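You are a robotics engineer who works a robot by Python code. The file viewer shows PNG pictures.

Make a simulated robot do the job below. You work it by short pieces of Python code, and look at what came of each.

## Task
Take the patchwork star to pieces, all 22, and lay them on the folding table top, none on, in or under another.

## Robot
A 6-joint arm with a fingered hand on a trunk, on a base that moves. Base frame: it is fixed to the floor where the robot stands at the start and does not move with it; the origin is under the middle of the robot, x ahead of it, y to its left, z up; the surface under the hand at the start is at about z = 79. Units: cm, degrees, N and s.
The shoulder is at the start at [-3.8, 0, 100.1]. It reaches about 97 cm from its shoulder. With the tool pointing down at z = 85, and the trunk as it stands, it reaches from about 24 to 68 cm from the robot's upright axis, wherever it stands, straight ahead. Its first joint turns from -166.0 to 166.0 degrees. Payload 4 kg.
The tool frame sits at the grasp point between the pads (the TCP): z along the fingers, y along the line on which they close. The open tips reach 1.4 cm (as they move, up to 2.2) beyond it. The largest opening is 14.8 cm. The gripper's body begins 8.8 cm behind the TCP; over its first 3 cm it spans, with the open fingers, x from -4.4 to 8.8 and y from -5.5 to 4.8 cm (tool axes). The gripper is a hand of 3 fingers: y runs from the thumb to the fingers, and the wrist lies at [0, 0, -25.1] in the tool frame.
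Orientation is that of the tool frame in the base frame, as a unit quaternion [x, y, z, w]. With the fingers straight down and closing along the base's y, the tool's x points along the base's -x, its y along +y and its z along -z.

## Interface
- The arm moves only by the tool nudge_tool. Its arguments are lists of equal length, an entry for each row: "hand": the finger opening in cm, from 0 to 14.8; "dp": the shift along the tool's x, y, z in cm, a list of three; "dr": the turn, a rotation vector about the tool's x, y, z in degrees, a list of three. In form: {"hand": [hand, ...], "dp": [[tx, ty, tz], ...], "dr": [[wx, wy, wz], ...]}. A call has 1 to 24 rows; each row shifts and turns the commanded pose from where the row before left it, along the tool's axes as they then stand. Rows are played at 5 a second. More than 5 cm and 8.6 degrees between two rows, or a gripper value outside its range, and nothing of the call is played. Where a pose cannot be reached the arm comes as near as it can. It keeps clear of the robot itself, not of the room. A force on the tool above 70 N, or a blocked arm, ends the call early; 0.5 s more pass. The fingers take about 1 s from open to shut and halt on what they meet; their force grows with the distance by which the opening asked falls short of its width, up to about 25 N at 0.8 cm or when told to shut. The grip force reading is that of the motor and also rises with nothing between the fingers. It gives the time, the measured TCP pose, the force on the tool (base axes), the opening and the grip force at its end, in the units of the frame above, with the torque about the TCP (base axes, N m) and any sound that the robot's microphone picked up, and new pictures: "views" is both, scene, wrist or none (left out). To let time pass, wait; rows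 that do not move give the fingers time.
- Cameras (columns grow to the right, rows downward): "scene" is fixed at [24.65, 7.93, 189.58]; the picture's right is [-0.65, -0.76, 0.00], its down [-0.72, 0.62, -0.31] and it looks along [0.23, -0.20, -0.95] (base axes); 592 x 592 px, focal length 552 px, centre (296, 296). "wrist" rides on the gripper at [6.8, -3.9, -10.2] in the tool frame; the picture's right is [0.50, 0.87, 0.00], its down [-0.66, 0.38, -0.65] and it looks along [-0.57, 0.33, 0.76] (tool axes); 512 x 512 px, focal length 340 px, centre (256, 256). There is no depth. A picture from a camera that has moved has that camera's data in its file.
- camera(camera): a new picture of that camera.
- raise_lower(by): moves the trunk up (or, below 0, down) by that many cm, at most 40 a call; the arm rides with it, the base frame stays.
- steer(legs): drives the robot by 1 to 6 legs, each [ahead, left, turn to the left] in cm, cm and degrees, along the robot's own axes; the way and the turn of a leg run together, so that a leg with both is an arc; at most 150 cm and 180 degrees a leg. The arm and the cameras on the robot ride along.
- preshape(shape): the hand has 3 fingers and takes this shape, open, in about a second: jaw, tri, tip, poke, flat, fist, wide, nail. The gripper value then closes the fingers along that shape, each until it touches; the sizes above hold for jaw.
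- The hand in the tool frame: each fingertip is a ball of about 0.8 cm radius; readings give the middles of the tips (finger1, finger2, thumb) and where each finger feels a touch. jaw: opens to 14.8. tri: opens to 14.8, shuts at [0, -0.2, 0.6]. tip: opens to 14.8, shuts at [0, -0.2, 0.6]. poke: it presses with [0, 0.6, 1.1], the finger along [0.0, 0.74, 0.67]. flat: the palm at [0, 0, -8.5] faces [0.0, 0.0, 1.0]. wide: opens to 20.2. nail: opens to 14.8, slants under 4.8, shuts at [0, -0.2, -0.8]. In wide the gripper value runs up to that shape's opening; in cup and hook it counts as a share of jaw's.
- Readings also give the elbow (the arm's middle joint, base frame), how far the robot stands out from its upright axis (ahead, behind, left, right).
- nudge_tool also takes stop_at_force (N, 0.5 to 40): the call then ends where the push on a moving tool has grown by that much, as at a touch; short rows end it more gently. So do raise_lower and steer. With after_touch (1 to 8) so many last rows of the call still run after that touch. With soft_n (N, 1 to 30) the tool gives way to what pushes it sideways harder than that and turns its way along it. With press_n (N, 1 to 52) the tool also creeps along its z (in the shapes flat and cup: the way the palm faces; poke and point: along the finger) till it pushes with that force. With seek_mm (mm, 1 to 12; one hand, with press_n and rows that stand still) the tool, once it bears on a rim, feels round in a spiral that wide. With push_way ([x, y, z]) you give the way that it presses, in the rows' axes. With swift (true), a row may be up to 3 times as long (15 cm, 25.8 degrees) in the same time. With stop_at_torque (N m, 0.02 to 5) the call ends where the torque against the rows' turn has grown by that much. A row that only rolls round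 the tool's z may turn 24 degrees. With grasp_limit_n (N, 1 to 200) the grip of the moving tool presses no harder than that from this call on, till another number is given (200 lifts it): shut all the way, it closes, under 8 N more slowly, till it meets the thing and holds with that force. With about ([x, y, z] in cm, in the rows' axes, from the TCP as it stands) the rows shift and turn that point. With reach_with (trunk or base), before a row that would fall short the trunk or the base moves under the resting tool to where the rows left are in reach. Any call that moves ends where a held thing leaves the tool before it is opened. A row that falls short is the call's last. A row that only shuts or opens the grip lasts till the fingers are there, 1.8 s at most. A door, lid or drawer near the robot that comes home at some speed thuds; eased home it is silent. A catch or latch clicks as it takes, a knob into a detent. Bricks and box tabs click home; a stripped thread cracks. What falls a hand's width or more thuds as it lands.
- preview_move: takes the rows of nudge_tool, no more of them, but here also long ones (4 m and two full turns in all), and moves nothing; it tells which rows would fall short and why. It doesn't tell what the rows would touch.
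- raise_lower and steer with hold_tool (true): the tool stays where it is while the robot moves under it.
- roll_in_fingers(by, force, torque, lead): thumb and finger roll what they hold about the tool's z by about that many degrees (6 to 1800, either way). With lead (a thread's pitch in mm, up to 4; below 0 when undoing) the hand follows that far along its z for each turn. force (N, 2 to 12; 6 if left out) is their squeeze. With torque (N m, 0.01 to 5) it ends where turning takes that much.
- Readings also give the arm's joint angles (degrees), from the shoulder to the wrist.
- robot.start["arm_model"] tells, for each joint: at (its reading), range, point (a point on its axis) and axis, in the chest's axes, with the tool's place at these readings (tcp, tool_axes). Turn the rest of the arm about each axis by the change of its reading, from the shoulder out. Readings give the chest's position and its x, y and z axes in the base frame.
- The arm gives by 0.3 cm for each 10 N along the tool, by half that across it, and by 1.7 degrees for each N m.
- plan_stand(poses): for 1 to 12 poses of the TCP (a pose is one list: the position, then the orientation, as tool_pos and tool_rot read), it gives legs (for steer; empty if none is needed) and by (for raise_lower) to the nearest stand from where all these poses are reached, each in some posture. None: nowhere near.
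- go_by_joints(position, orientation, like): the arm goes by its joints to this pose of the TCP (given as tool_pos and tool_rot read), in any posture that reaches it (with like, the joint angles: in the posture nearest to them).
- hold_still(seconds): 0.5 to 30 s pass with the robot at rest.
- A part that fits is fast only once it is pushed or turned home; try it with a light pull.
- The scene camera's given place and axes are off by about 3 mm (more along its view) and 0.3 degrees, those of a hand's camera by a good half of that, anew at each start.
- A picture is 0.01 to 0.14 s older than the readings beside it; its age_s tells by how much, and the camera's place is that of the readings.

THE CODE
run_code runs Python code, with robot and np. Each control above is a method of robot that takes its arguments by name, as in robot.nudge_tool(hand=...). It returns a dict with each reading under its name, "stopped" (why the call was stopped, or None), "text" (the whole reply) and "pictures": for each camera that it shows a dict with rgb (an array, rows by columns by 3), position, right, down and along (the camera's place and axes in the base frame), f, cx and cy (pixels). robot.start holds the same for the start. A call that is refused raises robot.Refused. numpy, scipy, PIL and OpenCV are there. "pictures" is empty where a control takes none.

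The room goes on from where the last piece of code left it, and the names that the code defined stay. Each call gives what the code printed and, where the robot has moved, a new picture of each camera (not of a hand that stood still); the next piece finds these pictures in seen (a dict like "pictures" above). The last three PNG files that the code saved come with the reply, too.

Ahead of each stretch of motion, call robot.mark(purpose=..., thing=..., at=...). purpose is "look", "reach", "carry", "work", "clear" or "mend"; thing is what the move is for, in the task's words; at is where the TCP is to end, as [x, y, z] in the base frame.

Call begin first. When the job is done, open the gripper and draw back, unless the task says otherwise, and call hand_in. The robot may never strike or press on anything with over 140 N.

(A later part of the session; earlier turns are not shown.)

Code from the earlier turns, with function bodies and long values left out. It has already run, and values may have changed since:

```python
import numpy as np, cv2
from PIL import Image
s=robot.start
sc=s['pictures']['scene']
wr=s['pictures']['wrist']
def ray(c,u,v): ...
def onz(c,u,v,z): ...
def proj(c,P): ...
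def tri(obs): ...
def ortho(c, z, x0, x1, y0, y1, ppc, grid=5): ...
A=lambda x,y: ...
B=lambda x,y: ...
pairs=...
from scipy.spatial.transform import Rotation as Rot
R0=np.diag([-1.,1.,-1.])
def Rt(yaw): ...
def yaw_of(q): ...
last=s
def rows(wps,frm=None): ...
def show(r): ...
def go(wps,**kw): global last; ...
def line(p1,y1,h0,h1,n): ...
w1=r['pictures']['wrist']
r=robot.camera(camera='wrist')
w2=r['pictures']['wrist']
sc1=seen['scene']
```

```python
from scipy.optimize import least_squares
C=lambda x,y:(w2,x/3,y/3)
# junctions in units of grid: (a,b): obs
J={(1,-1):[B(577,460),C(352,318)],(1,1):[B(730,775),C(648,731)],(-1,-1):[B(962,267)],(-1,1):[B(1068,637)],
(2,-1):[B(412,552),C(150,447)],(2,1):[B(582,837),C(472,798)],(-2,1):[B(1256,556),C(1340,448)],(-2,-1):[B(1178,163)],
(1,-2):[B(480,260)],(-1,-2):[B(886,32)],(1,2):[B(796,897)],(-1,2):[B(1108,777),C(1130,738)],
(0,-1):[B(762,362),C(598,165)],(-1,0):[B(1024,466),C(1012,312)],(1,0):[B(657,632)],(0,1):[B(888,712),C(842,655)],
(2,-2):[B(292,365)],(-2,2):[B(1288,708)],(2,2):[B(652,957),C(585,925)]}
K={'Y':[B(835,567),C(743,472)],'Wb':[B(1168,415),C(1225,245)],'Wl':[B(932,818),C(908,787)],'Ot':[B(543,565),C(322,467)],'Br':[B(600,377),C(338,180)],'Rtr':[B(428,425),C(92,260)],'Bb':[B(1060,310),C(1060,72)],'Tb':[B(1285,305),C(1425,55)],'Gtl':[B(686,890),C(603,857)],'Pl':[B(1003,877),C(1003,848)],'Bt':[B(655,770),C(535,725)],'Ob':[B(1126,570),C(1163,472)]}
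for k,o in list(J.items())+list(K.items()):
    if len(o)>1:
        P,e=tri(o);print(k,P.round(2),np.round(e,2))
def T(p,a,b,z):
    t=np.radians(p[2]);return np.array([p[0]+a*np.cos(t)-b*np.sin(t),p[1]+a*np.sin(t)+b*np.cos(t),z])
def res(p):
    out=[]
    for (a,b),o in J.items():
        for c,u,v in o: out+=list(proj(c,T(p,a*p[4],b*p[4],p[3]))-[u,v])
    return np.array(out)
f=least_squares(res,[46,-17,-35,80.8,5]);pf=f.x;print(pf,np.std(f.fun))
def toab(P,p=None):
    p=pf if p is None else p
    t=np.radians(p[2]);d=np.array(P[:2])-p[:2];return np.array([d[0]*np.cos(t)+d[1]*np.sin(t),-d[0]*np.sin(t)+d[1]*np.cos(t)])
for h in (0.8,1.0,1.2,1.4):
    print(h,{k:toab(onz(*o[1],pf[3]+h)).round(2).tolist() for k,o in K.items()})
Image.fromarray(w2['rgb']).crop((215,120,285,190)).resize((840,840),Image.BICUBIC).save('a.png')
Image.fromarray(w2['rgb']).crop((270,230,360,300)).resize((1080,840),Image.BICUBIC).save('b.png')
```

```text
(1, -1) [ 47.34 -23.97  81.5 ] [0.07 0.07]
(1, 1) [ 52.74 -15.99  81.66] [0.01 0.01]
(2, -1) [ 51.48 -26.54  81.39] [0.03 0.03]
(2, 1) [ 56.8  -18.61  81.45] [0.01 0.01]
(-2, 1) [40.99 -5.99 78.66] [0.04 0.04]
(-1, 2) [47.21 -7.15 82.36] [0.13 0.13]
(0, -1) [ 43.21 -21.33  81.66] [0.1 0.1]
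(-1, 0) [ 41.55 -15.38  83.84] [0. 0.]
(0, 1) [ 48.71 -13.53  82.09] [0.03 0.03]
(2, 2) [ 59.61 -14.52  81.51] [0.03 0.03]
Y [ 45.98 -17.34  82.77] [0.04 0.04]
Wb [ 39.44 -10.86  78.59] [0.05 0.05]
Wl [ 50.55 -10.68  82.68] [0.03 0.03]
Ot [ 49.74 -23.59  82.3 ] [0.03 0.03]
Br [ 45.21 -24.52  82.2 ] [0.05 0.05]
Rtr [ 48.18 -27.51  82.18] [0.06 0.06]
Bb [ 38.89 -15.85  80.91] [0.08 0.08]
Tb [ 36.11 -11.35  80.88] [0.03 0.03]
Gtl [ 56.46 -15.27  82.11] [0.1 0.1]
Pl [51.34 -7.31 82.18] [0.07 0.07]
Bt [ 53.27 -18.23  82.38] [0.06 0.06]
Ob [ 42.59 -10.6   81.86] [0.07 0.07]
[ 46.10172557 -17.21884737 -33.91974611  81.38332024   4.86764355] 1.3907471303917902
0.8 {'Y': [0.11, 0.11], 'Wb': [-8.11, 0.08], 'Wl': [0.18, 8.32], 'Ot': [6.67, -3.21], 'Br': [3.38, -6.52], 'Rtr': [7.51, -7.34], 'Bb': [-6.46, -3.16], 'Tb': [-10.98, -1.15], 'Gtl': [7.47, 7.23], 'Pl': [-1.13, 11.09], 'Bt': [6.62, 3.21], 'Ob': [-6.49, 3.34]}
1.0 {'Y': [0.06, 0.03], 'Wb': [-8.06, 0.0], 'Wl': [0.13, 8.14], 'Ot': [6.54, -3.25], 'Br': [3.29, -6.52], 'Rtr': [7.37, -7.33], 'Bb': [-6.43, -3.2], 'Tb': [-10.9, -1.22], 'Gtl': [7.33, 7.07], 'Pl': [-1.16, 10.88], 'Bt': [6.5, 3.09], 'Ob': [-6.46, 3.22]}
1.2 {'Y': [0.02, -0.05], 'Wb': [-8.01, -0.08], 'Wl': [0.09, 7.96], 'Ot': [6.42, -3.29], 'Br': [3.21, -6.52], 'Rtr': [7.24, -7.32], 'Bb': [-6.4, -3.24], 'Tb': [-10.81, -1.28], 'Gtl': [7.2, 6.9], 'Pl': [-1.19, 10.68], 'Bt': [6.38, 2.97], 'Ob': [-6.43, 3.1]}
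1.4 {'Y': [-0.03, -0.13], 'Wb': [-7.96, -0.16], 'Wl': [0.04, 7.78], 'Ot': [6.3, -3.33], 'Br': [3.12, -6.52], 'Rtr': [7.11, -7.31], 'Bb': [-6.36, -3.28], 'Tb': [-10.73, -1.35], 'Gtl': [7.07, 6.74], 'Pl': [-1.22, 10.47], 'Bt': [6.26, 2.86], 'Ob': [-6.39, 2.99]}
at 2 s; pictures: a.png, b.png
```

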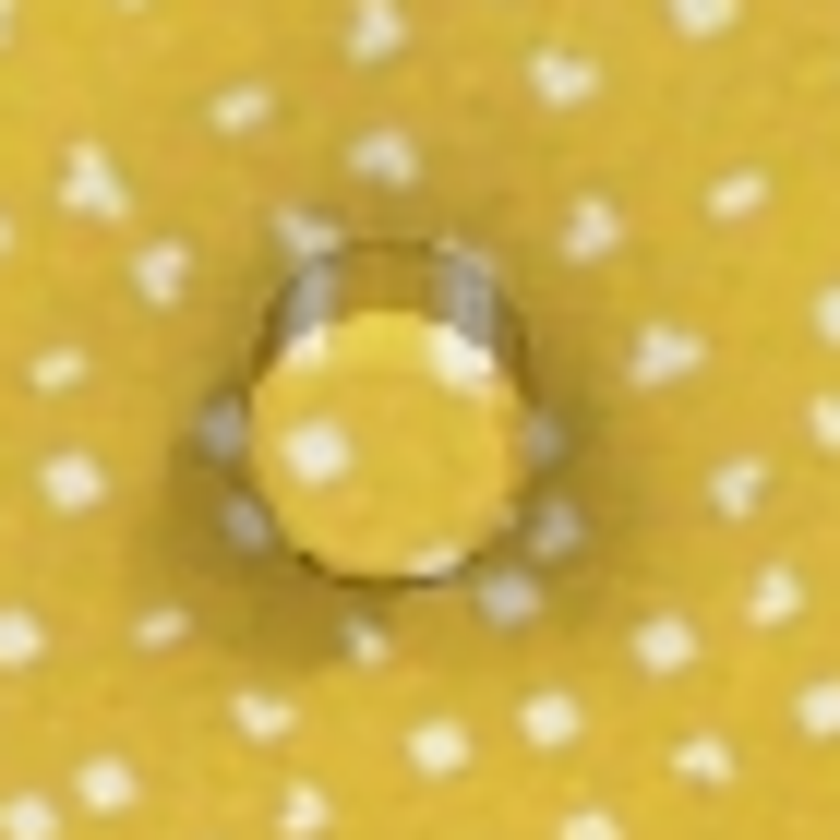

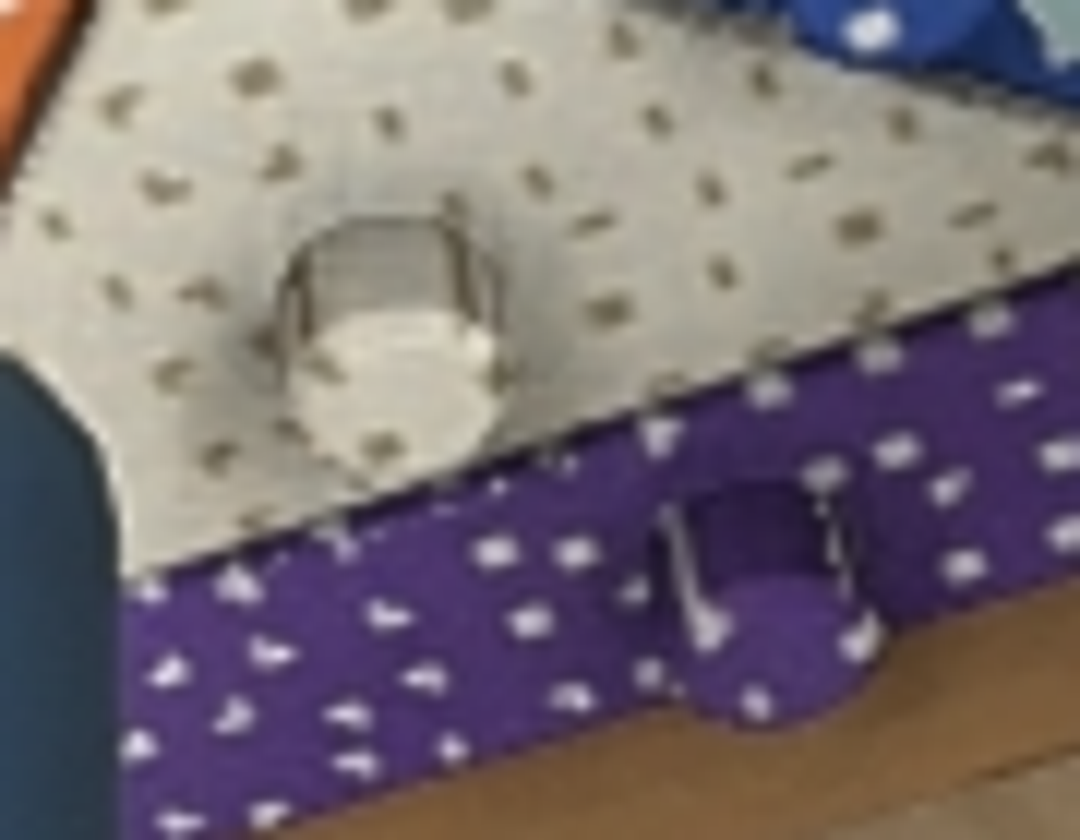

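```python
def hgt(c,base,top,z=81.2):
    P=onz(c,*base,z)
    f=least_squares(lambda h:proj(c,P+[0,0,h[0]])-top,[1.]);return f.x.round(2),f.fun.round(1)
print('Y',hgt(w2,(215+385/12,120+240/12),np.array([215+387/12,120+310/12])))
print('Wl',hgt(w2,(270+380/12,230+215/12),np.array([270+390/12,230+310/12])))
print('Pl',hgt(w2,(270+752/12,230+480/12),np.array([270+772/12,230+577/12])))
print('dia',np.linalg.norm(onz(w2,215+250/12,120+445/12,82.1)-onz(w2,215+527/12,120+445/12,82.1)),np.linalg.norm(onz(w2,270+287/12,230+395/12,82.1)-onz(w2,270+502/12,230+385/12,82.1)))
Image.fromarray(w2['rgb']).crop((160,290,240,360)).resize((1200,1050),Image.BICUBIC).save('a.png')
Image.fromarray(w2['rgb']).crop((400,0,512,112)).resize((1120,1120),Image.BICUBIC).save('b.png')
Image.fromarray(sc['rgb']).crop((120,10,310,190)).resize((1140,1080),Image.LANCZOS).save('c.png')
```

```text
Y (array([0.76]), array([-0.5, -0. ]))
Wl (array([0.82]), array([ 0.4, -0.1]))
Pl (array([0.82]), array([ 0.3, -0.1]))
dia 1.2177897434486447 1.197124813443824
at 2 s; pictures: a.png, b.png, c.png
```

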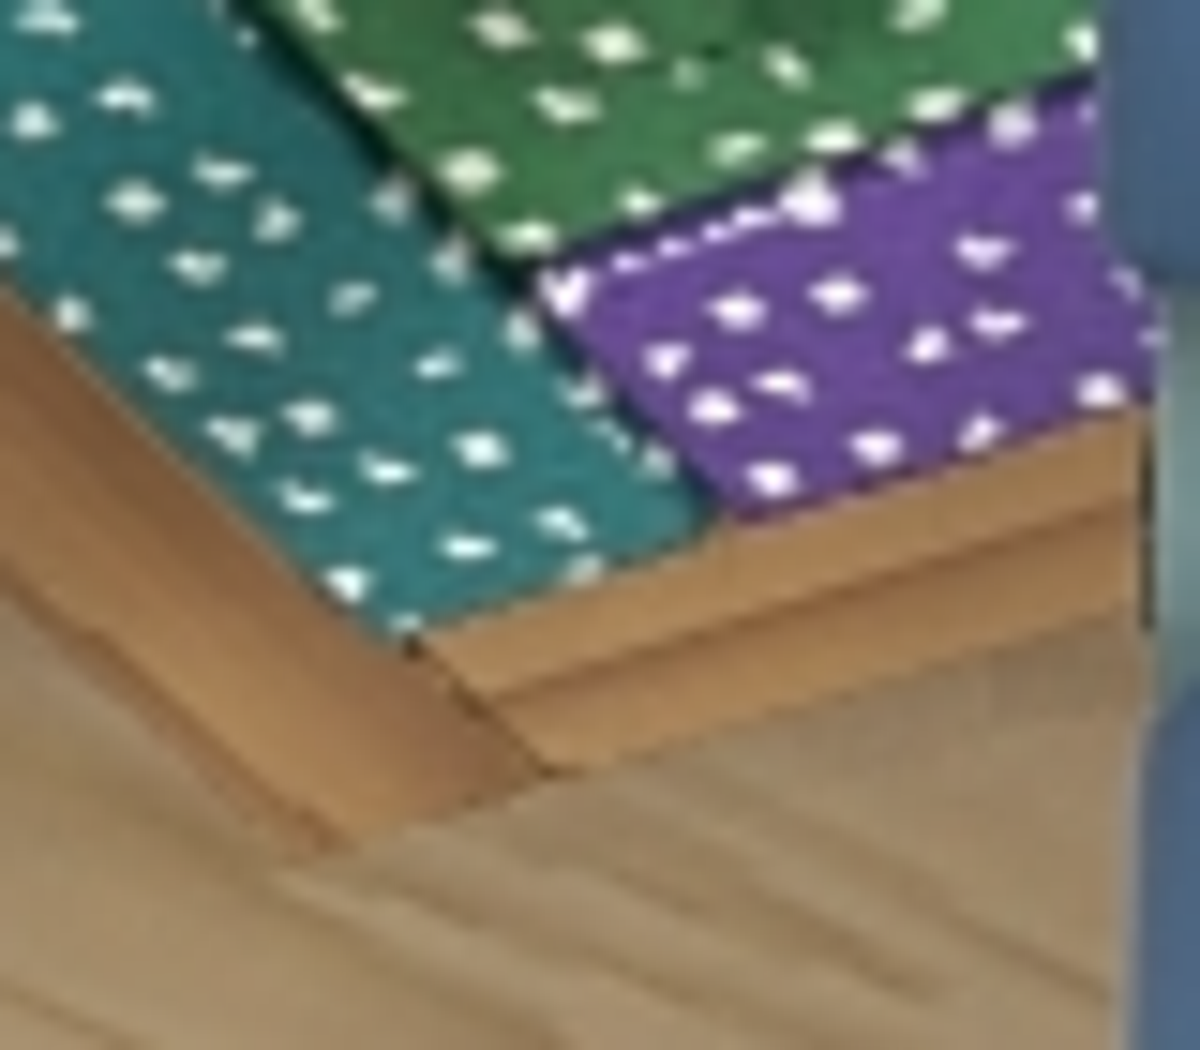

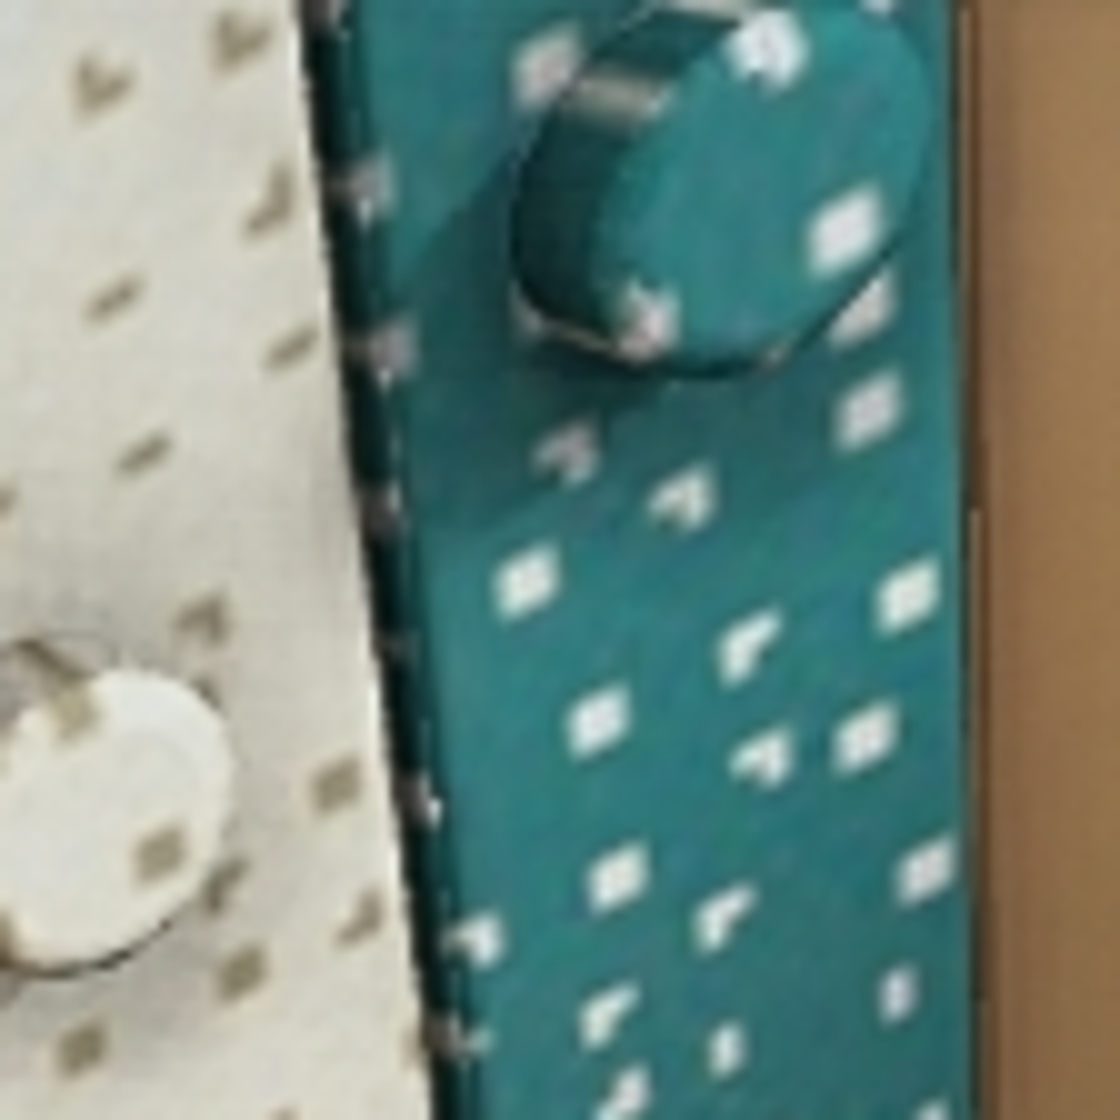

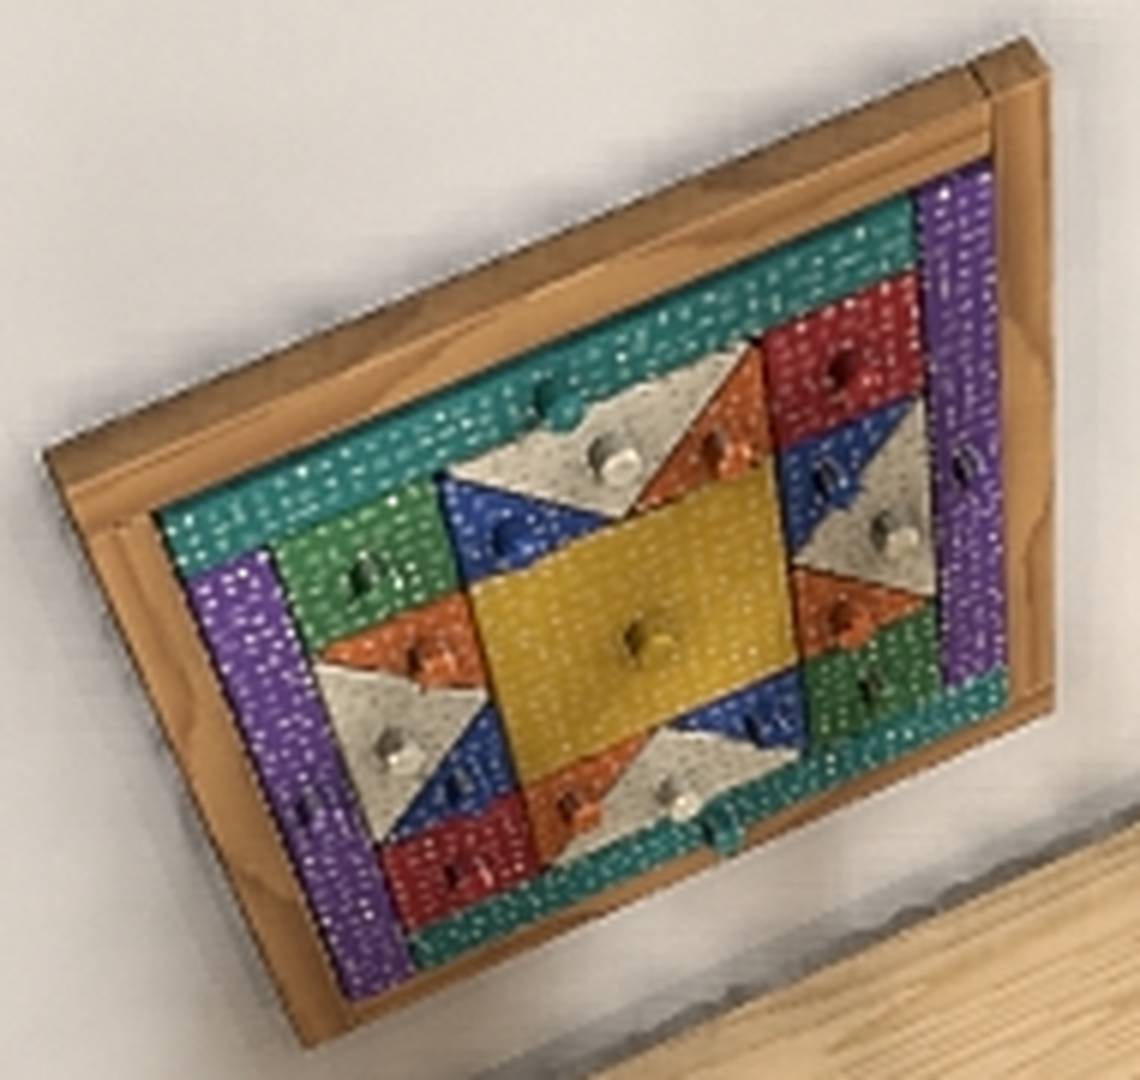

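```python
print('basket rim corner',tri([(sc,70,248),(wr,316,382)]))
print('shirt corner',tri([(sc1,412,238),(wr,22,15)]))
for P in [(60,15),(63,15),(66,10),(27,0),(25,5),(20,-20),(18,-55),(30,-55)]:
    for z in (81.3,88):
        pv=robot.preview_move(**rows([([P[0],P[1],z],-20,3)]));print(P,z,round(np.hypot(*P)),pv['text'][:150].replace('\n',' | '))
```

```text
basket rim corner (array([90.31618949, 15.61807841, 79.04311969]), [np.float64(1.5174541077314163), np.float64(1.5174541077314145)])
shirt corner (array([ 41.00037277, -32.83471124, 103.77214023]), [np.float64(1.0808851229639607), np.float64(1.0808851229639516)])
(60, 15) 81.3 62 every row is in reach | fingertips at the last pose, as now bent (base frame): [[58.4, 16.9, 80.9], [62.5, 15.4, 80.9], [59.0, 12.2, 80.9]]
(60, 15) 88 62 every row is in reach | fingertips at the last pose, as now bent (base frame): [[58.4, 16.9, 87.6], [62.5, 15.4, 87.6], [59.0, 12.2, 87.6]]
(63, 15) 81.3 65 every row is in reach | fingertips at the last pose, as now bent (base frame): [[61.4, 16.9, 80.9], [65.5, 15.4, 80.9], [62.0, 12.2, 80.9]]
(63, 15) 88 65 every row is in reach | fingertips at the last pose, as now bent (base frame): [[61.4, 16.9, 87.6], [65.5, 15.4, 87.6], [62.0, 12.2, 87.6]]
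(66, 10) 81.3 67 every row is in reach | fingertips at the last pose, as now bent (base frame): [[64.4, 11.9, 80.9], [68.5, 10.4, 80.9], [65.0, 7.2, 80.9]]
(66, 10) 88 67 every row is in reach | fingertips at the last pose, as now bent (base frame): [[64.4, 11.9, 87.6], [68.5, 10.4, 87.6], [65.0, 7.2, 87.6]]
(27, 0) 81.3 27 every row is in reach | fingertips at the last pose, as now bent (base frame): [[25.4, 1.7, 80.9], [29.6, 0.2, 80.9], [26.1, -3.0, 80.9]]
(27, 0) 88 27 every row is in reach | fingertips at the last pose, as now bent (base frame): [[25.4, 1.7, 87.6], [29.6, 0.2, 87.6], [26.1, -3.0, 87.6]]
(25, 5) 81.3 25 every row is in reach | fingertips at the last pose, as now bent (base frame): [[23.4, 6.7, 80.9], [27.6, 5.2, 80.9], [24.1, 2.0, 80.9]]
(25, 5) 88 25 every row is in reach | fingertips at the last pose, as now bent (base frame): [[23.4, 6.7, 87.6], [27.6, 5.2, 87.6], [24.1, 2.0, 87.6]]
(20, -20) 81.3 28 every row is in reach | fingertips at the last pose, as now bent (base frame): [[18.5, -18.3, 80.9], [22.7, -19.8, 80.9], [19.2, -23.0, 80.9]]
(20, -20) 88 28 every row is in reach | fingertips at the last pose, as now bent (base frame): [[18.5, -18.3, 87.6], [22.7, -19.8, 87.6], [19.2, -23.0, 87.6]]
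(18, -55) 81.3 58 every row is in reach | fingertips at the last pose, as now bent (base frame): [[16.7, -53.3, 80.9], [20.8, -54.8, 80.9], [17.3, -58.0, 80.9]]
(18, -55) 88 58 every row is in reach | fingertips at the last pose, as now bent (base frame): [[16.7, -53.3, 87.6], [20.8, -54.8, 87.6], [17.3, -58.0, 87.6]]
(30, -55) 81.3 63 every row is in reach | fingertips at the last pose, as now bent (base frame): [[28.7, -53.3, 80.9], [32.8, -54.7, 80.9], [29.3, -58.0, 80.9]]
(30, -55) 88 63 every row is in reach | fingertips at the last pose, as now bent (base frame): [[28.7, -53.3, 87.6], [32.8, -54.7, 87.6], [29.3, -58.0, 87.6]]
at 2 s; pictures: scene, wrist
```

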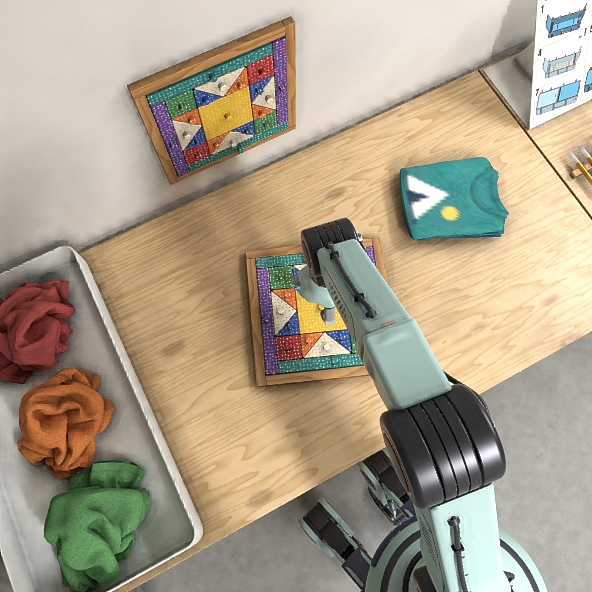

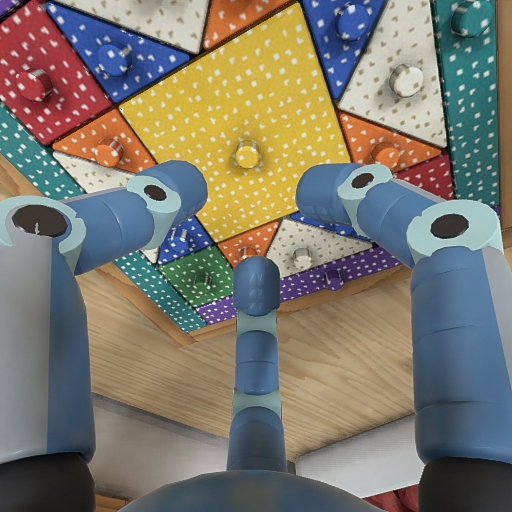

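```python
print('rim',tri([(sc,68,247),(wr,321,421)]),'base',onz(wr,316,382,79),onz(wr,465,305,79))
U=4.93
def rect(a0,a1,b0,b1): return np.array([[a0,b0],[a1,b0],[a1,b1],[a0,b1]],float)
def rot90(P,k):
    for _ in range(k): P=np.stack([-P[:,1],P[:,0]],1)
    return P
base={'W':np.array([[1,0],[2,-1],[2,1.]]),'B':np.array([[1,0],[2,1],[1,1.]]),'O':np.array([[1,0],[1,-1],[2,-1.]]),'S':rect(1,2,1,2),'L':rect(2,2.5,-2,2.5)}
poly={'Y':rect(-1,1,-1,1)}
for k,sd in enumerate('tlbr'):
    for n,P in base.items(): poly[n+sd]=rot90(P,k)
kab={n:P.mean(0) for n,P in poly.items()}
def Rz(d): t=np.radians(d);return np.array([[np.cos(t),-np.sin(t)],[np.sin(t),np.cos(t)]])
TH=-34.1;CEN=np.array([46.15,-17.15])
src={n:CEN+Rz(TH)@kab[n]*U for n in poly}
tray=CEN+(rect(-14.5,14.5,-14.5,14.5))@Rz(TH).T
shirt=np.array([[59,-52],[49,-70],[32.5,-56],[44.3,-41]]);basket=np.array([[27,25.5],[85,12.5],[92,45],[34,58]])
floor=np.array([[30,47.6],[0,-85],[-10,-85],[20,50]])
TT=-12.7
def tb(t1,t2): return Rz(TT)@[t1,t2]
def shape(n,xy,dth): return xy+(poly[n]-kab[n])*U@Rz(TH+dth).T
def segd(p,a,b):
    t=np.clip((p-a)@(b-a)/((b-a)@(b-a)),0,1);return np.linalg.norm(p-a-t*(b-a))
def pdist(P,Q):
    sep=False
    for X,Y in((P,Q),(Q,P)):
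        for i in range(len(X)):
            e=X[(i+1)%len(X)]-X[i];nn=np.array([e[1],-e[0]])
            if len(X)>1 and ((X@nn).max()<(Y@nn).min() or (Y@nn).max()<(X@nn).min()): sep=True
    if not sep: return 0.
    return min(segd(p,Y[i],Y[(i+1)%len(Y)]) for X,Y in((P,Q),(Q,P)) if len(Y)>1 for p in X for i in range(len(Y)))
def bbplace(n,t1,t2,dth=21.4):
    P=(poly[n]-kab[n])*U@Rz(TH+dth-TT).T;c=(P.max(0)+P.min(0))/2
    return (tb(*(np.array([t1,t2])-c)),dth)
dst={'Y':bbplace('Y',37.2,-27.6),
'Lb':(CEN+Rz(TH)@[-18.6,1.5],0),'Lt':(CEN+Rz(TH)@[-23.2,2.5],0),
'Lr':bbplace('Lr',28.3,-30.5,-68.6),'Ll':bbplace('Ll',23.6,-30.5,-68.6),
'Wt':bbplace('Wt',37.5,-40,21.4),'Wb':bbplace('Wb',37.2,-52.5,21.4)}
```

```text
rim (array([87.04561248, 14.47976959, 87.74737977]), [np.float64(0.06074986512897362), np.float64(0.06074986512896936)]) base [88.35129739 15.68219104 79.        ] [56.45440696 22.10684109 79.        ]
at 2 s; pictures: none, as the robot has not moved
```

```python
import time
names=list(poly);N=len(names)
D=np.array([Rz(TH+45*k)@[1,0] for k in range(8)])
loc=[shape(n,np.zeros(2),0) for n in names]
mx=np.array([(L@D.T).max(0) for L in loc]);mn=np.array([(L@D.T).min(0) for L in loc])
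def normals(Q):
    E=np.roll(Q,-1,0)-Q;nn=np.stack([E[:,1],-E[:,0]],1);nn/=np.linalg.norm(nn,axis=1)[:,None];return np.vstack([nn,-nn,D])
obs=[(tray,2.6,4.8),(shirt,4.0,8.0),(basket,4.0,8.0),(floor,3.5,4.5)]
pre=[]
for Q,g,gk in obs:
    nn=normals(Q);pre.append((nn,(Q@nn.T).max(0),np.array([(L@nn.T).min(0) for L in loc]),g,gk))
S=np.array([src[n] for n in names])
def cost_i(X,i,x,w):
    g=((X@D.T+mn)-(x@D.T+mx[i])).max(1);g[i]=9
    c=(np.maximum(0,2.4-g)**2).sum()
    for nn,qm,lm,gg,gk in pre:
        d=nn@x-qm;c+=2*max(0,gg-(d+lm[i]).max())**2+2*max(0,gk-d.max())**2
    rr=np.hypot(*x);c+=2*max(0,rr-64)**2+2*max(0,28-rr)**2
    return w*c+0.002*np.sum((x-S[i])**2)
rng=np.random.default_rng(1);best=None;t0=time.time()
for rep in range(4):
    X=S+(S-CEN)*1.8+rng.normal(0,2,S.shape);M=120000
    for it in range(M):
        fr=it/M;Tm=1.0*(0.003)**fr;w=0.05*(60)**fr;i=rng.integers(N)
        u=rng.random()
        if u<0.08:
            j=rng.integers(N)
            if j==i: continue
            c0=cost_i(X,i,X[i],w)+cost_i(X,j,X[j],w);X2=X.copy();X2[[i,j]]=X[[j,i]]
            if cost_i(X2,i,X2[i],w)+cost_i(X2,j,X2[j],w)-c0<-Tm*np.log(rng.random()): X=X2
            continue
        x=np.array([rng.uniform(15,64),rng.uniform(-55,20)]) if u<0.2 else X[i]+rng.normal(0,2*(0.08)**fr,2)
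        if cost_i(X,i,x,w)-cost_i(X,i,X[i],w)<-Tm*np.log(rng.random()): X[i]=x
    c=sum(cost_i(X,i,X[i],3) for i in range(N));print(rep,c,np.linalg.norm(X-S,axis=1).mean(),time.time()-t0)
    if best is None or c<best[0]: best=(c,X.copy())
dst={n:best[1][i].round(1) for i,n in enumerate(names)}
def drawplan(c=None,fn='a.png'):
    im=ortho(c or sc1,79.8,10,75,-65,30,14)
    px=lambda P:np.stack([(30-P[...,1])*14,(75-P[...,0])*14],-1).astype(np.int32)
    for n in names:
        cv2.polylines(im,[px(shape(n,dst[n],0))],True,(200,0,0),2);cv2.putText(im,n,tuple(int(v) for v in px(dst[n])+[-8,4]),0,.5,(0,0,0),2)
    for Q,_,_ in obs: cv2.polylines(im,[px(Q)],True,(0,0,255),1)
    Image.fromarray(im).save(fn)
drawplan()
print(min(pdist(shape(a,dst[a],0),shape(b,dst[b],0)) for a in names for b in names if a<b))
print({n:dst[n].tolist() for n in names})
```

```text
0 53.97918244019482 18.782844625462044 21.148743152618408
1 54.385030132291895 19.22567248818972 40.2976553440094
2 22.162990658476303 20.949767470306274 62.864317178726196
3 54.046603736615296 19.07701667250123 88.0326714515686
2.2760473086046775
{'Y': [64.0, -2.7], 'Wt': [21.5, -34.1], 'Bt': [51.9, 9.4], 'Ot': [25.7, -38.1], 'St': [54.6, 0.8], 'Lt': [22.4, -59.5], 'Wl': [43.7, 13.2], 'Bl': [38.6, 8.4], 'Ol': [49.1, 4.1], 'Sl': [35.8, 2.5], 'Ll': [63.5, 7.9], 'Wb': [27.2, -6.6], 'Bb': [25.7, -12.9], 'Ob': [32.4, -3.0], 'Sb': [21.9, -18.1], 'Lb': [29.5, 6.2], 'Wr': [29.0, -45.7], 'Br': [30.0, -35.8], 'Or': [19.2, -28.5], 'Sr': [34.9, -40.0], 'Lr': [32.6, -31.2]}
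at 2 s; pictures: a.png
```

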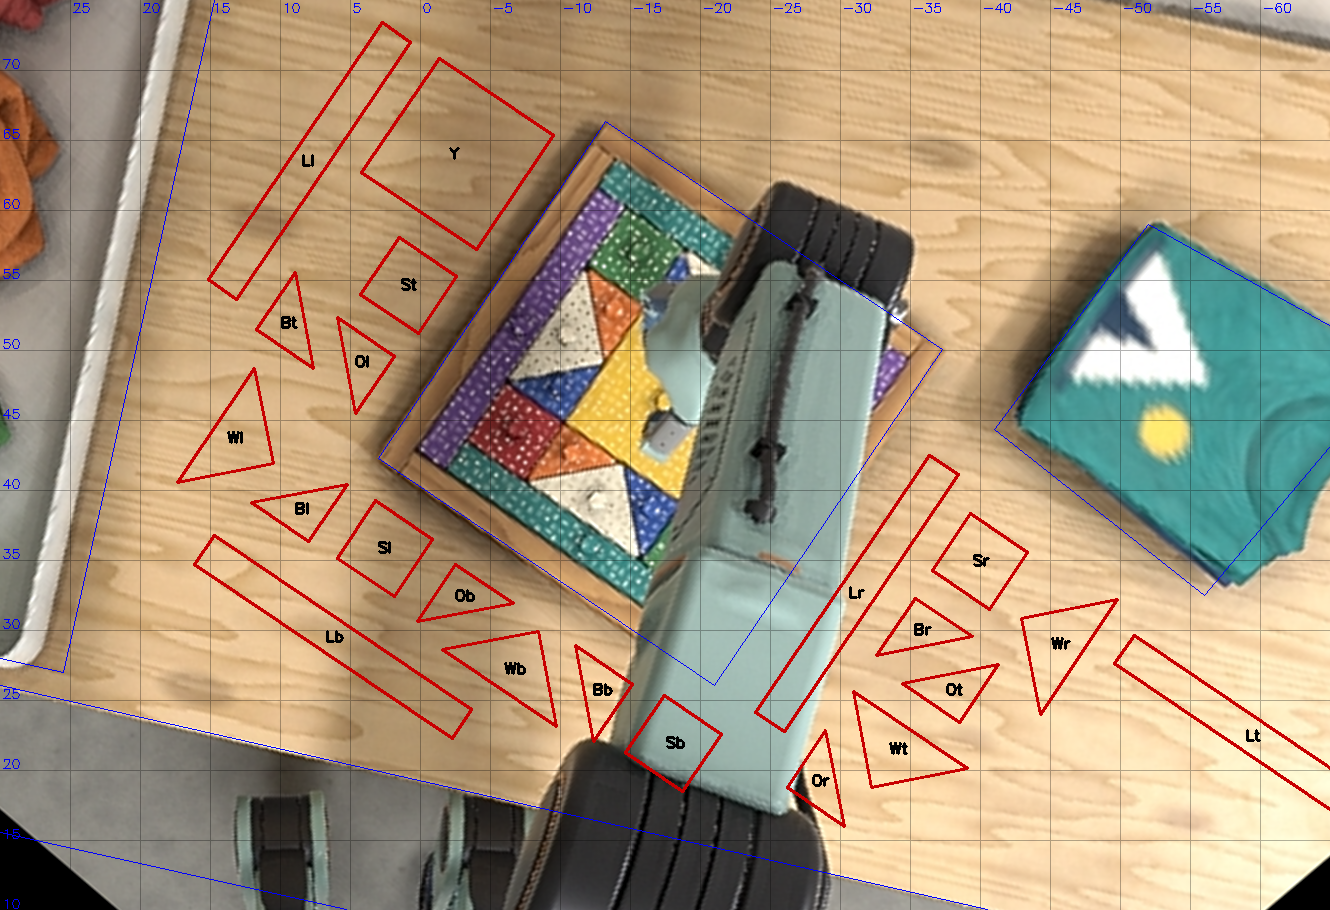

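```python
dst['Lt']=(CEN+Rz(TH)@[18.7,-3.4]).round(1)
for z in (81.3,88): print(dst['Lt'],robot.preview_move(**rows([([*dst['Lt'],z],-20,3)]))['text'][:60])
k=onz(w2,743/3,472/3,82.0);print(k)
robot.mark(purpose='reach',thing='yellow centre square of the patchwork star',at=[k[0],k[1],82.5])
r=go([([k[0],k[1],z],0,2.6) for z in (87.3,85.3,84.0,83.4)],views='wrist')
w3=r['pictures']['wrist'];print(w3['position'])
print(r['text'])
Image.fromarray(w3['rgb']).crop((106,106,406,406)).resize((1200,1200),Image.LANCZOS).save('a.png')
```

```text
[ 59.7 -30.4] every row is in reach
fingertips at the last pose, as now be
[ 59.7 -30.4] every row is in reach
fingertips at the last pose, as now be
[ 46.32670993 -17.1519711   82.        ]
{'t': 3.4, 'stopped': None, 'tool_pos': [46.32, -17.29, 83.43], 'ft_force': [0.0, -0.2, 0.4], 'grip_width': 2.44, 'grasp_force': 0.0, 'fingertips': [[1.73, 0.92, 0.62], [-1.73, 0.91, 0.58], [0.05, -1.96, 0.61]]} yaw -0.1
[ 39.56 -21.14  93.65]
t: 3.4
tool_pos: [46.32, -17.29, 83.43]
tool_rot: [0.001, 1.0, 0.0, 0.0]
ft_force: [0.0, -0.2, 0.4]
wrist_torque: [0.01, -0.01, 0.01]
grip_width: 2.44
grasp_force: 0.0
shape: jaw
fingertips: [[1.73, 0.92, 0.62], [-1.73, 0.91, 0.58], [0.05, -1.96, 0.61]]
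joint angles: [20.0, 24.4, 0.0, 96.3, 5.1, 48.7, -113.0]
elbow: [19.95, -6.57, 128.63]
joints allow a turn about the tool's z of: [280.0, -60.0]
trunk travel left (down, up): [-15.0, 16.7]
robot x, y, heading: [-0.02, 0.25, -0.1]
stands out: [52.2, 31.6, 34.8, 26.0]
chest position: [-6.7, 0.06, 100.62]
chest axes: [[0.9806, 0.0, -0.196], [0.0, 1.0, 0.0], [0.196, 0.0, 0.9806]]
at 3 s; pictures: scene, wrist, a.png
```

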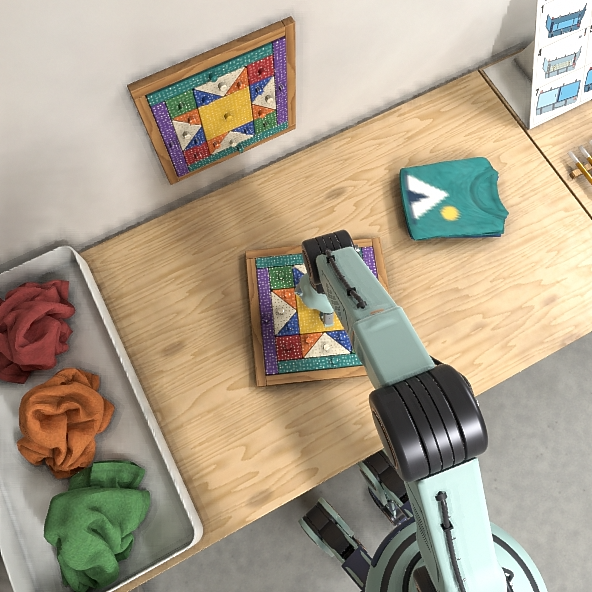

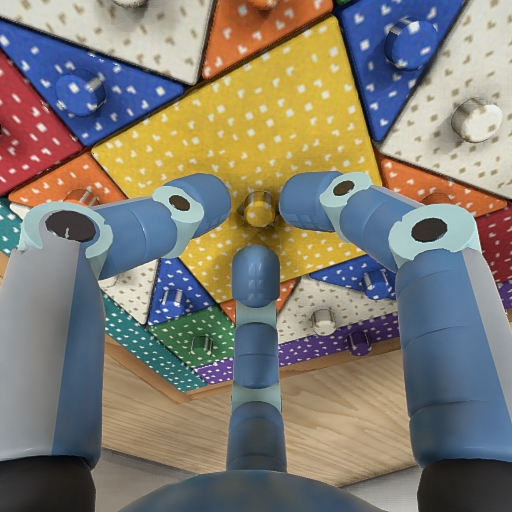

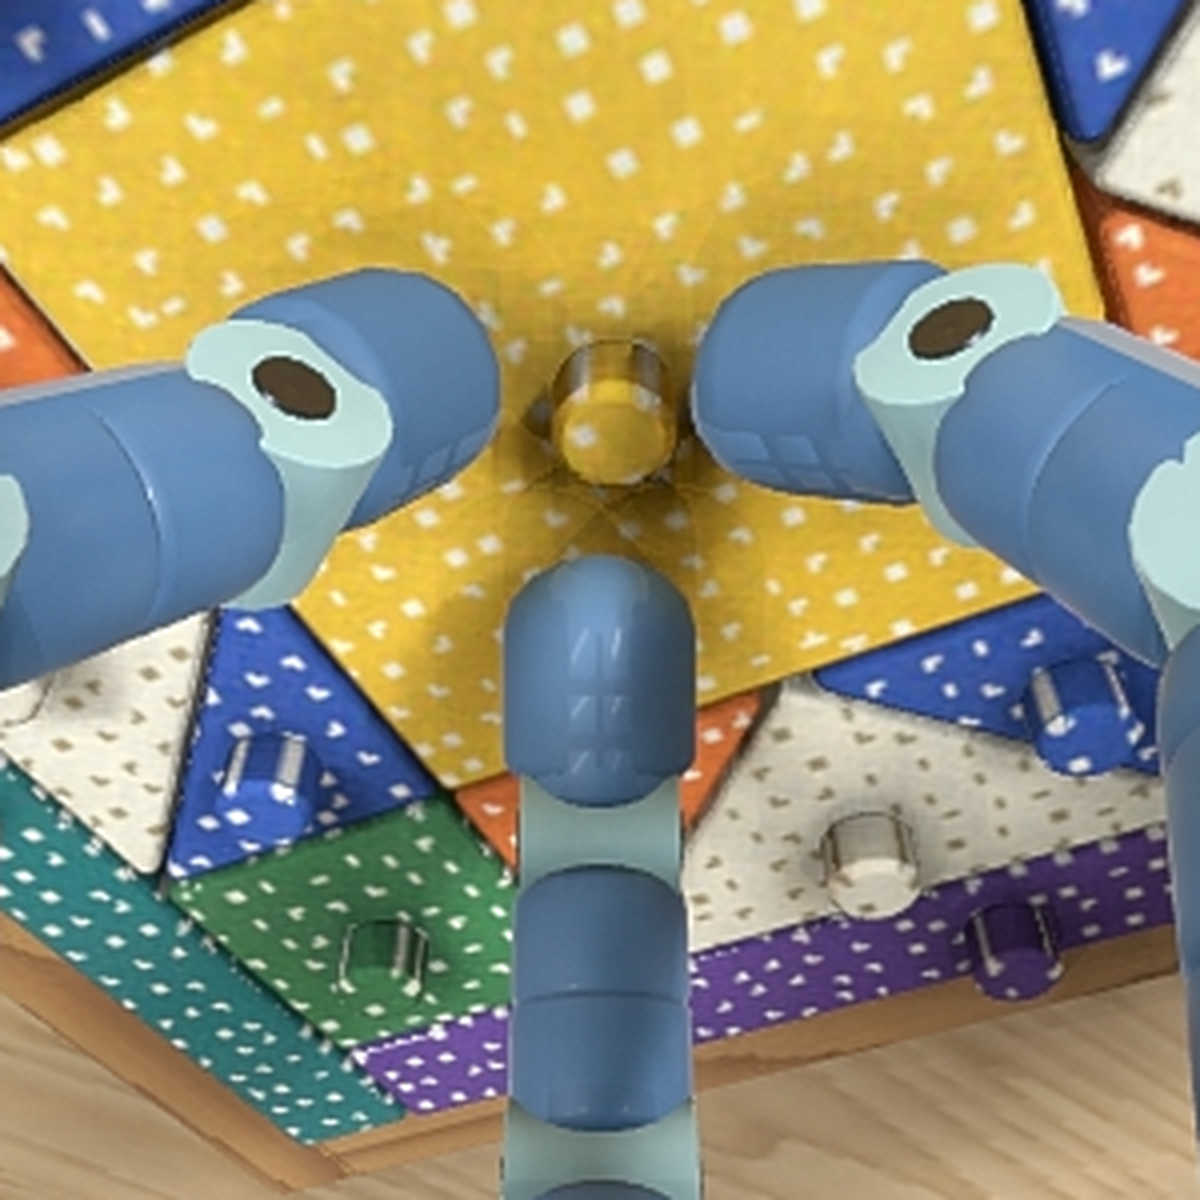

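```python
Dd=lambda x,y:(w3,106+x/4,106+y/4)
for nm,o in {'Y':[C(743,472),Dd(614,430)],'Wl':[C(908,787),Dd(871,880)],'Pl':[C(1003,848),Dd(1015,965)],'Bt':[C(535,725),Dd(267,803)],'corner':[C(558,998),Dd(305,1143)],'j11':[C(648,731),Dd(450,795)],'j-10':[C(1012,312),Dd(1085,165)]}.items():
    P,e=tri(o);print(nm,P.round(2),np.round(e,2))
for z in (80.6,80.8,81,81.2,81.4):
    ims=[cv2.cvtColor(ortho(c,z,41,49,-23,-14,30,0),cv2.COLOR_RGB2GRAY).astype(np.float32) for c in (wr,w2,w3)]
    ims=[cv2.cvtColor(ortho(c,z,40,45,-24,-14,30,0),cv2.COLOR_RGB2GRAY).astype(np.float32) for c in (wr,w2,w3)]
    print(z,np.round(np.array(cv2.phaseCorrelate(ims[0],ims[1])[0])/30,2),np.round(np.array(cv2.phaseCorrelate(ims[1],ims[2])[0])/30,2),onz(*Dd(614,430),z+.8).round(2),onz(*C(743,472),z+.8).round(2))
```

```text
Y [ 46.41 -17.06  81.71] [0.05 0.05]
Wl [ 51.16 -10.09  81.7 ] [0.07 0.07]
Pl [51.55 -7.11 81.86] [0.04 0.04]
Bt [ 53.61 -18.14  81.88] [0.07 0.07]
corner [ 63.86 -13.64  80.77] [0.04 0.04]
j11 [ 53.19 -15.75  81.03] [0.07 0.07]
j-10 [ 41.93 -14.39  81.  ] [0.04 0.04]
80.6 [-4.33  0.04] [-0.07  0.06] [ 46.55 -16.91  81.4 ] [ 46.57 -17.03  81.4 ]
80.8 [ 0.14 -0.17] [-0.04  0.05] [ 46.44 -16.98  81.6 ] [ 46.49 -17.07  81.6 ]
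81 [ 0.11 -0.16] [-0.05  0.1 ] [ 46.32 -17.05  81.8 ] [ 46.41 -17.11  81.8 ]
81.2 [ 0.05 -0.16] [-0.04  0.11] [ 46.21 -17.12  82.  ] [ 46.33 -17.15  82.  ]
81.4 [ 0.02 -0.16] [-0.04  0.12] [ 46.09 -17.19  82.2 ] [ 46.24 -17.19  82.2 ]
at 3 s; pictures: none, as the robot has not moved
```

```python
x,y=46.30,-17.10
r=go([([x,y,z],0,2.6) for z in [83.05,82.8,82.65]+list(np.arange(82.55,81.8,-0.1))],stop_at_force=2,views='wrist')
print(r['text'])
w4=r['pictures']['wrist'];print(w4['position'])
Image.fromarray(w4['rgb']).crop((156,156,356,356)).resize((1000,1000),Image.LANCZOS).save('a.png')
```

```text
{'t': 5.4, 'stopped': "stopped in row 8: the force on the tool changed by as much as was asked; the commanded pose now lies on the row's line, as far along as the tool got", 'tool_pos': [46.44, -17.06, 82.63], 'ft_force': [-0.1, -0.7, 0.6], 'grip_width': 2.5, 'grasp_force': 0.0, 'fingertips': [[1.84, 0.96, 0.56], [-1.74, 0.97, 0.59], [0.04, -2.08, 0.54]]} yaw 0.6
t: 5.4
tool_pos: [46.44, -17.06, 82.63]
tool_rot: [-0.005, 1.0, 0.0, 0.0]
ft_force: [-0.1, -0.7, 0.6]
wrist_torque: [0.0, 0.02, 0.02]
grip_width: 2.5
grasp_force: 0.0
shape: jaw
fingertips: [[1.84, 0.96, 0.56], [-1.74, 0.97, 0.59], [0.04, -2.08, 0.54]]
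touch: [[1.72, 1.09, 1.53], -, -]
joint angles: [19.7, 25.1, 0.0, 96.8, 5.2, 47.5, -113.4]
elbow: [20.54, -6.44, 128.22]
joints allow a turn about the tool's z of: [280.0, -60.0]
trunk travel left (down, up): [-15.0, 16.7]
robot x, y, heading: [-0.02, 0.25, -0.1]
stands out: [52.2, 31.6, 34.8, 26.0]
chest position: [-6.71, 0.06, 100.62]
chest axes: [[0.9806, 0.0, -0.196], [0.0, 1.0, 0.0], [0.196, 0.0, 0.9806]]
stopped in row 8: the force on the tool changed by as much as was asked; the commanded pose now lies on the row's line, as far along as the tool got
[ 39.6  -21.04  92.67]
at 5 s; pictures: scene, wrist, a.png
```

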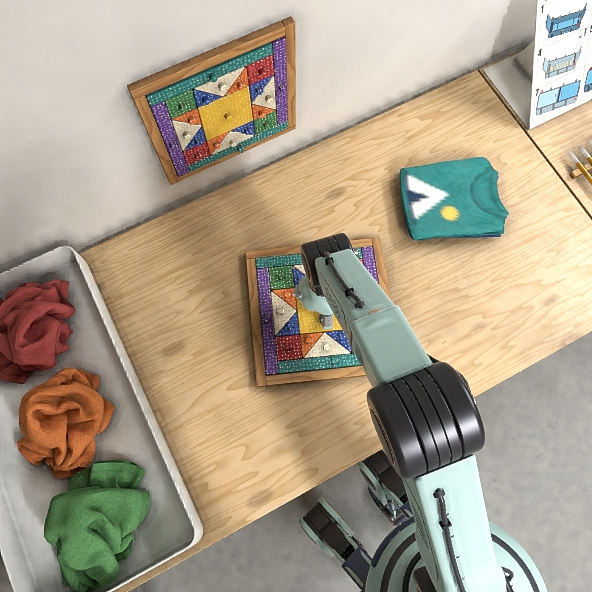

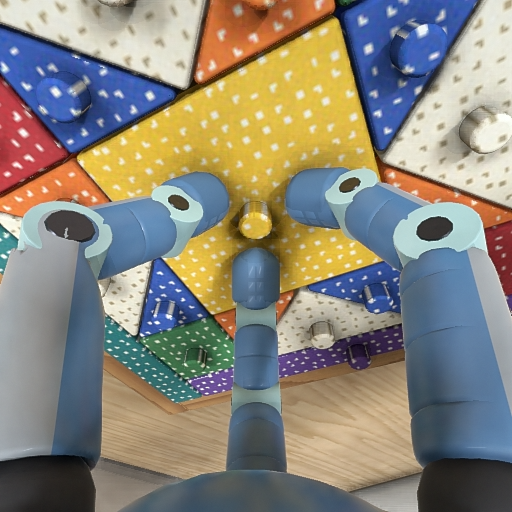

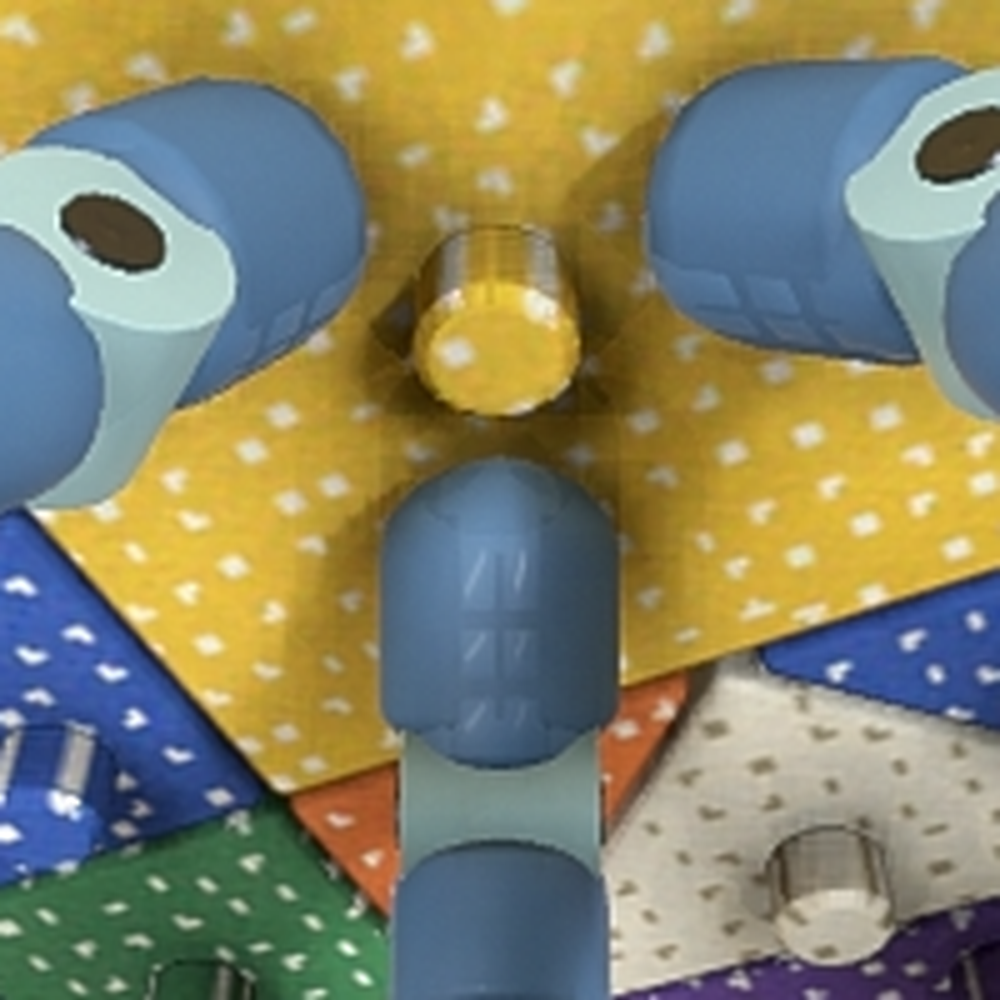

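```python
robot.mark(purpose='reach',thing='yellow centre square of the patchwork star',at=[46.4,-17.05,82.5])
r=last=robot.nudge_tool(hand=[0],dp=[[0,0,0]],dr=[[0,0,0]],grasp_limit_n=8,views='wrist')
print(r['text'])
w5=r['pictures']['wrist'];print(w5['position'])
Image.fromarray(w5['rgb']).crop((156,156,356,356)).resize((1000,1000),Image.LANCZOS).save('a.png')
```

```text
t: 6.6
tool_pos: [46.45, -17.07, 82.6]
tool_rot: [-0.005, 1.0, 0.0, 0.0]
ft_force: [0.5, -0.9, 0.4]
mean force: [0.01, -0.09, 0.71]
wrist_torque: [0.0, 0.02, 0.03]
grip_width: 0.89
grasp_force: 8.5
shape: jaw
fingertips: [[1.05, 0.66, 0.47], [-1.11, 0.6, 0.65], [-0.02, -1.2, 0.62]]
touch: [[0.52, 0.37, 0.53], [-0.6, 0.46, 0.56], [0.02, -0.63, 0.62]]
joint angles: [19.7, 25.2, 0.0, 96.8, 5.2, 47.5, -113.4]
elbow: [20.52, -6.33, 128.36]
joints allow a turn about the tool's z of: [280.0, -60.0]
trunk travel left (down, up): [-15.0, 16.7]
robot x, y, heading: [-0.02, 0.25, -0.1]
stands out: [52.1, 31.6, 34.8, 26.0]
chest position: [-6.7, 0.06, 100.62]
chest axes: [[0.9806, 0.0, -0.1961], [0.0, 1.0, 0.0], [0.1961, 0.0, 0.9806]]
[ 39.6  -21.04  92.64]
at 7 s; pictures: scene, wrist, a.png
```

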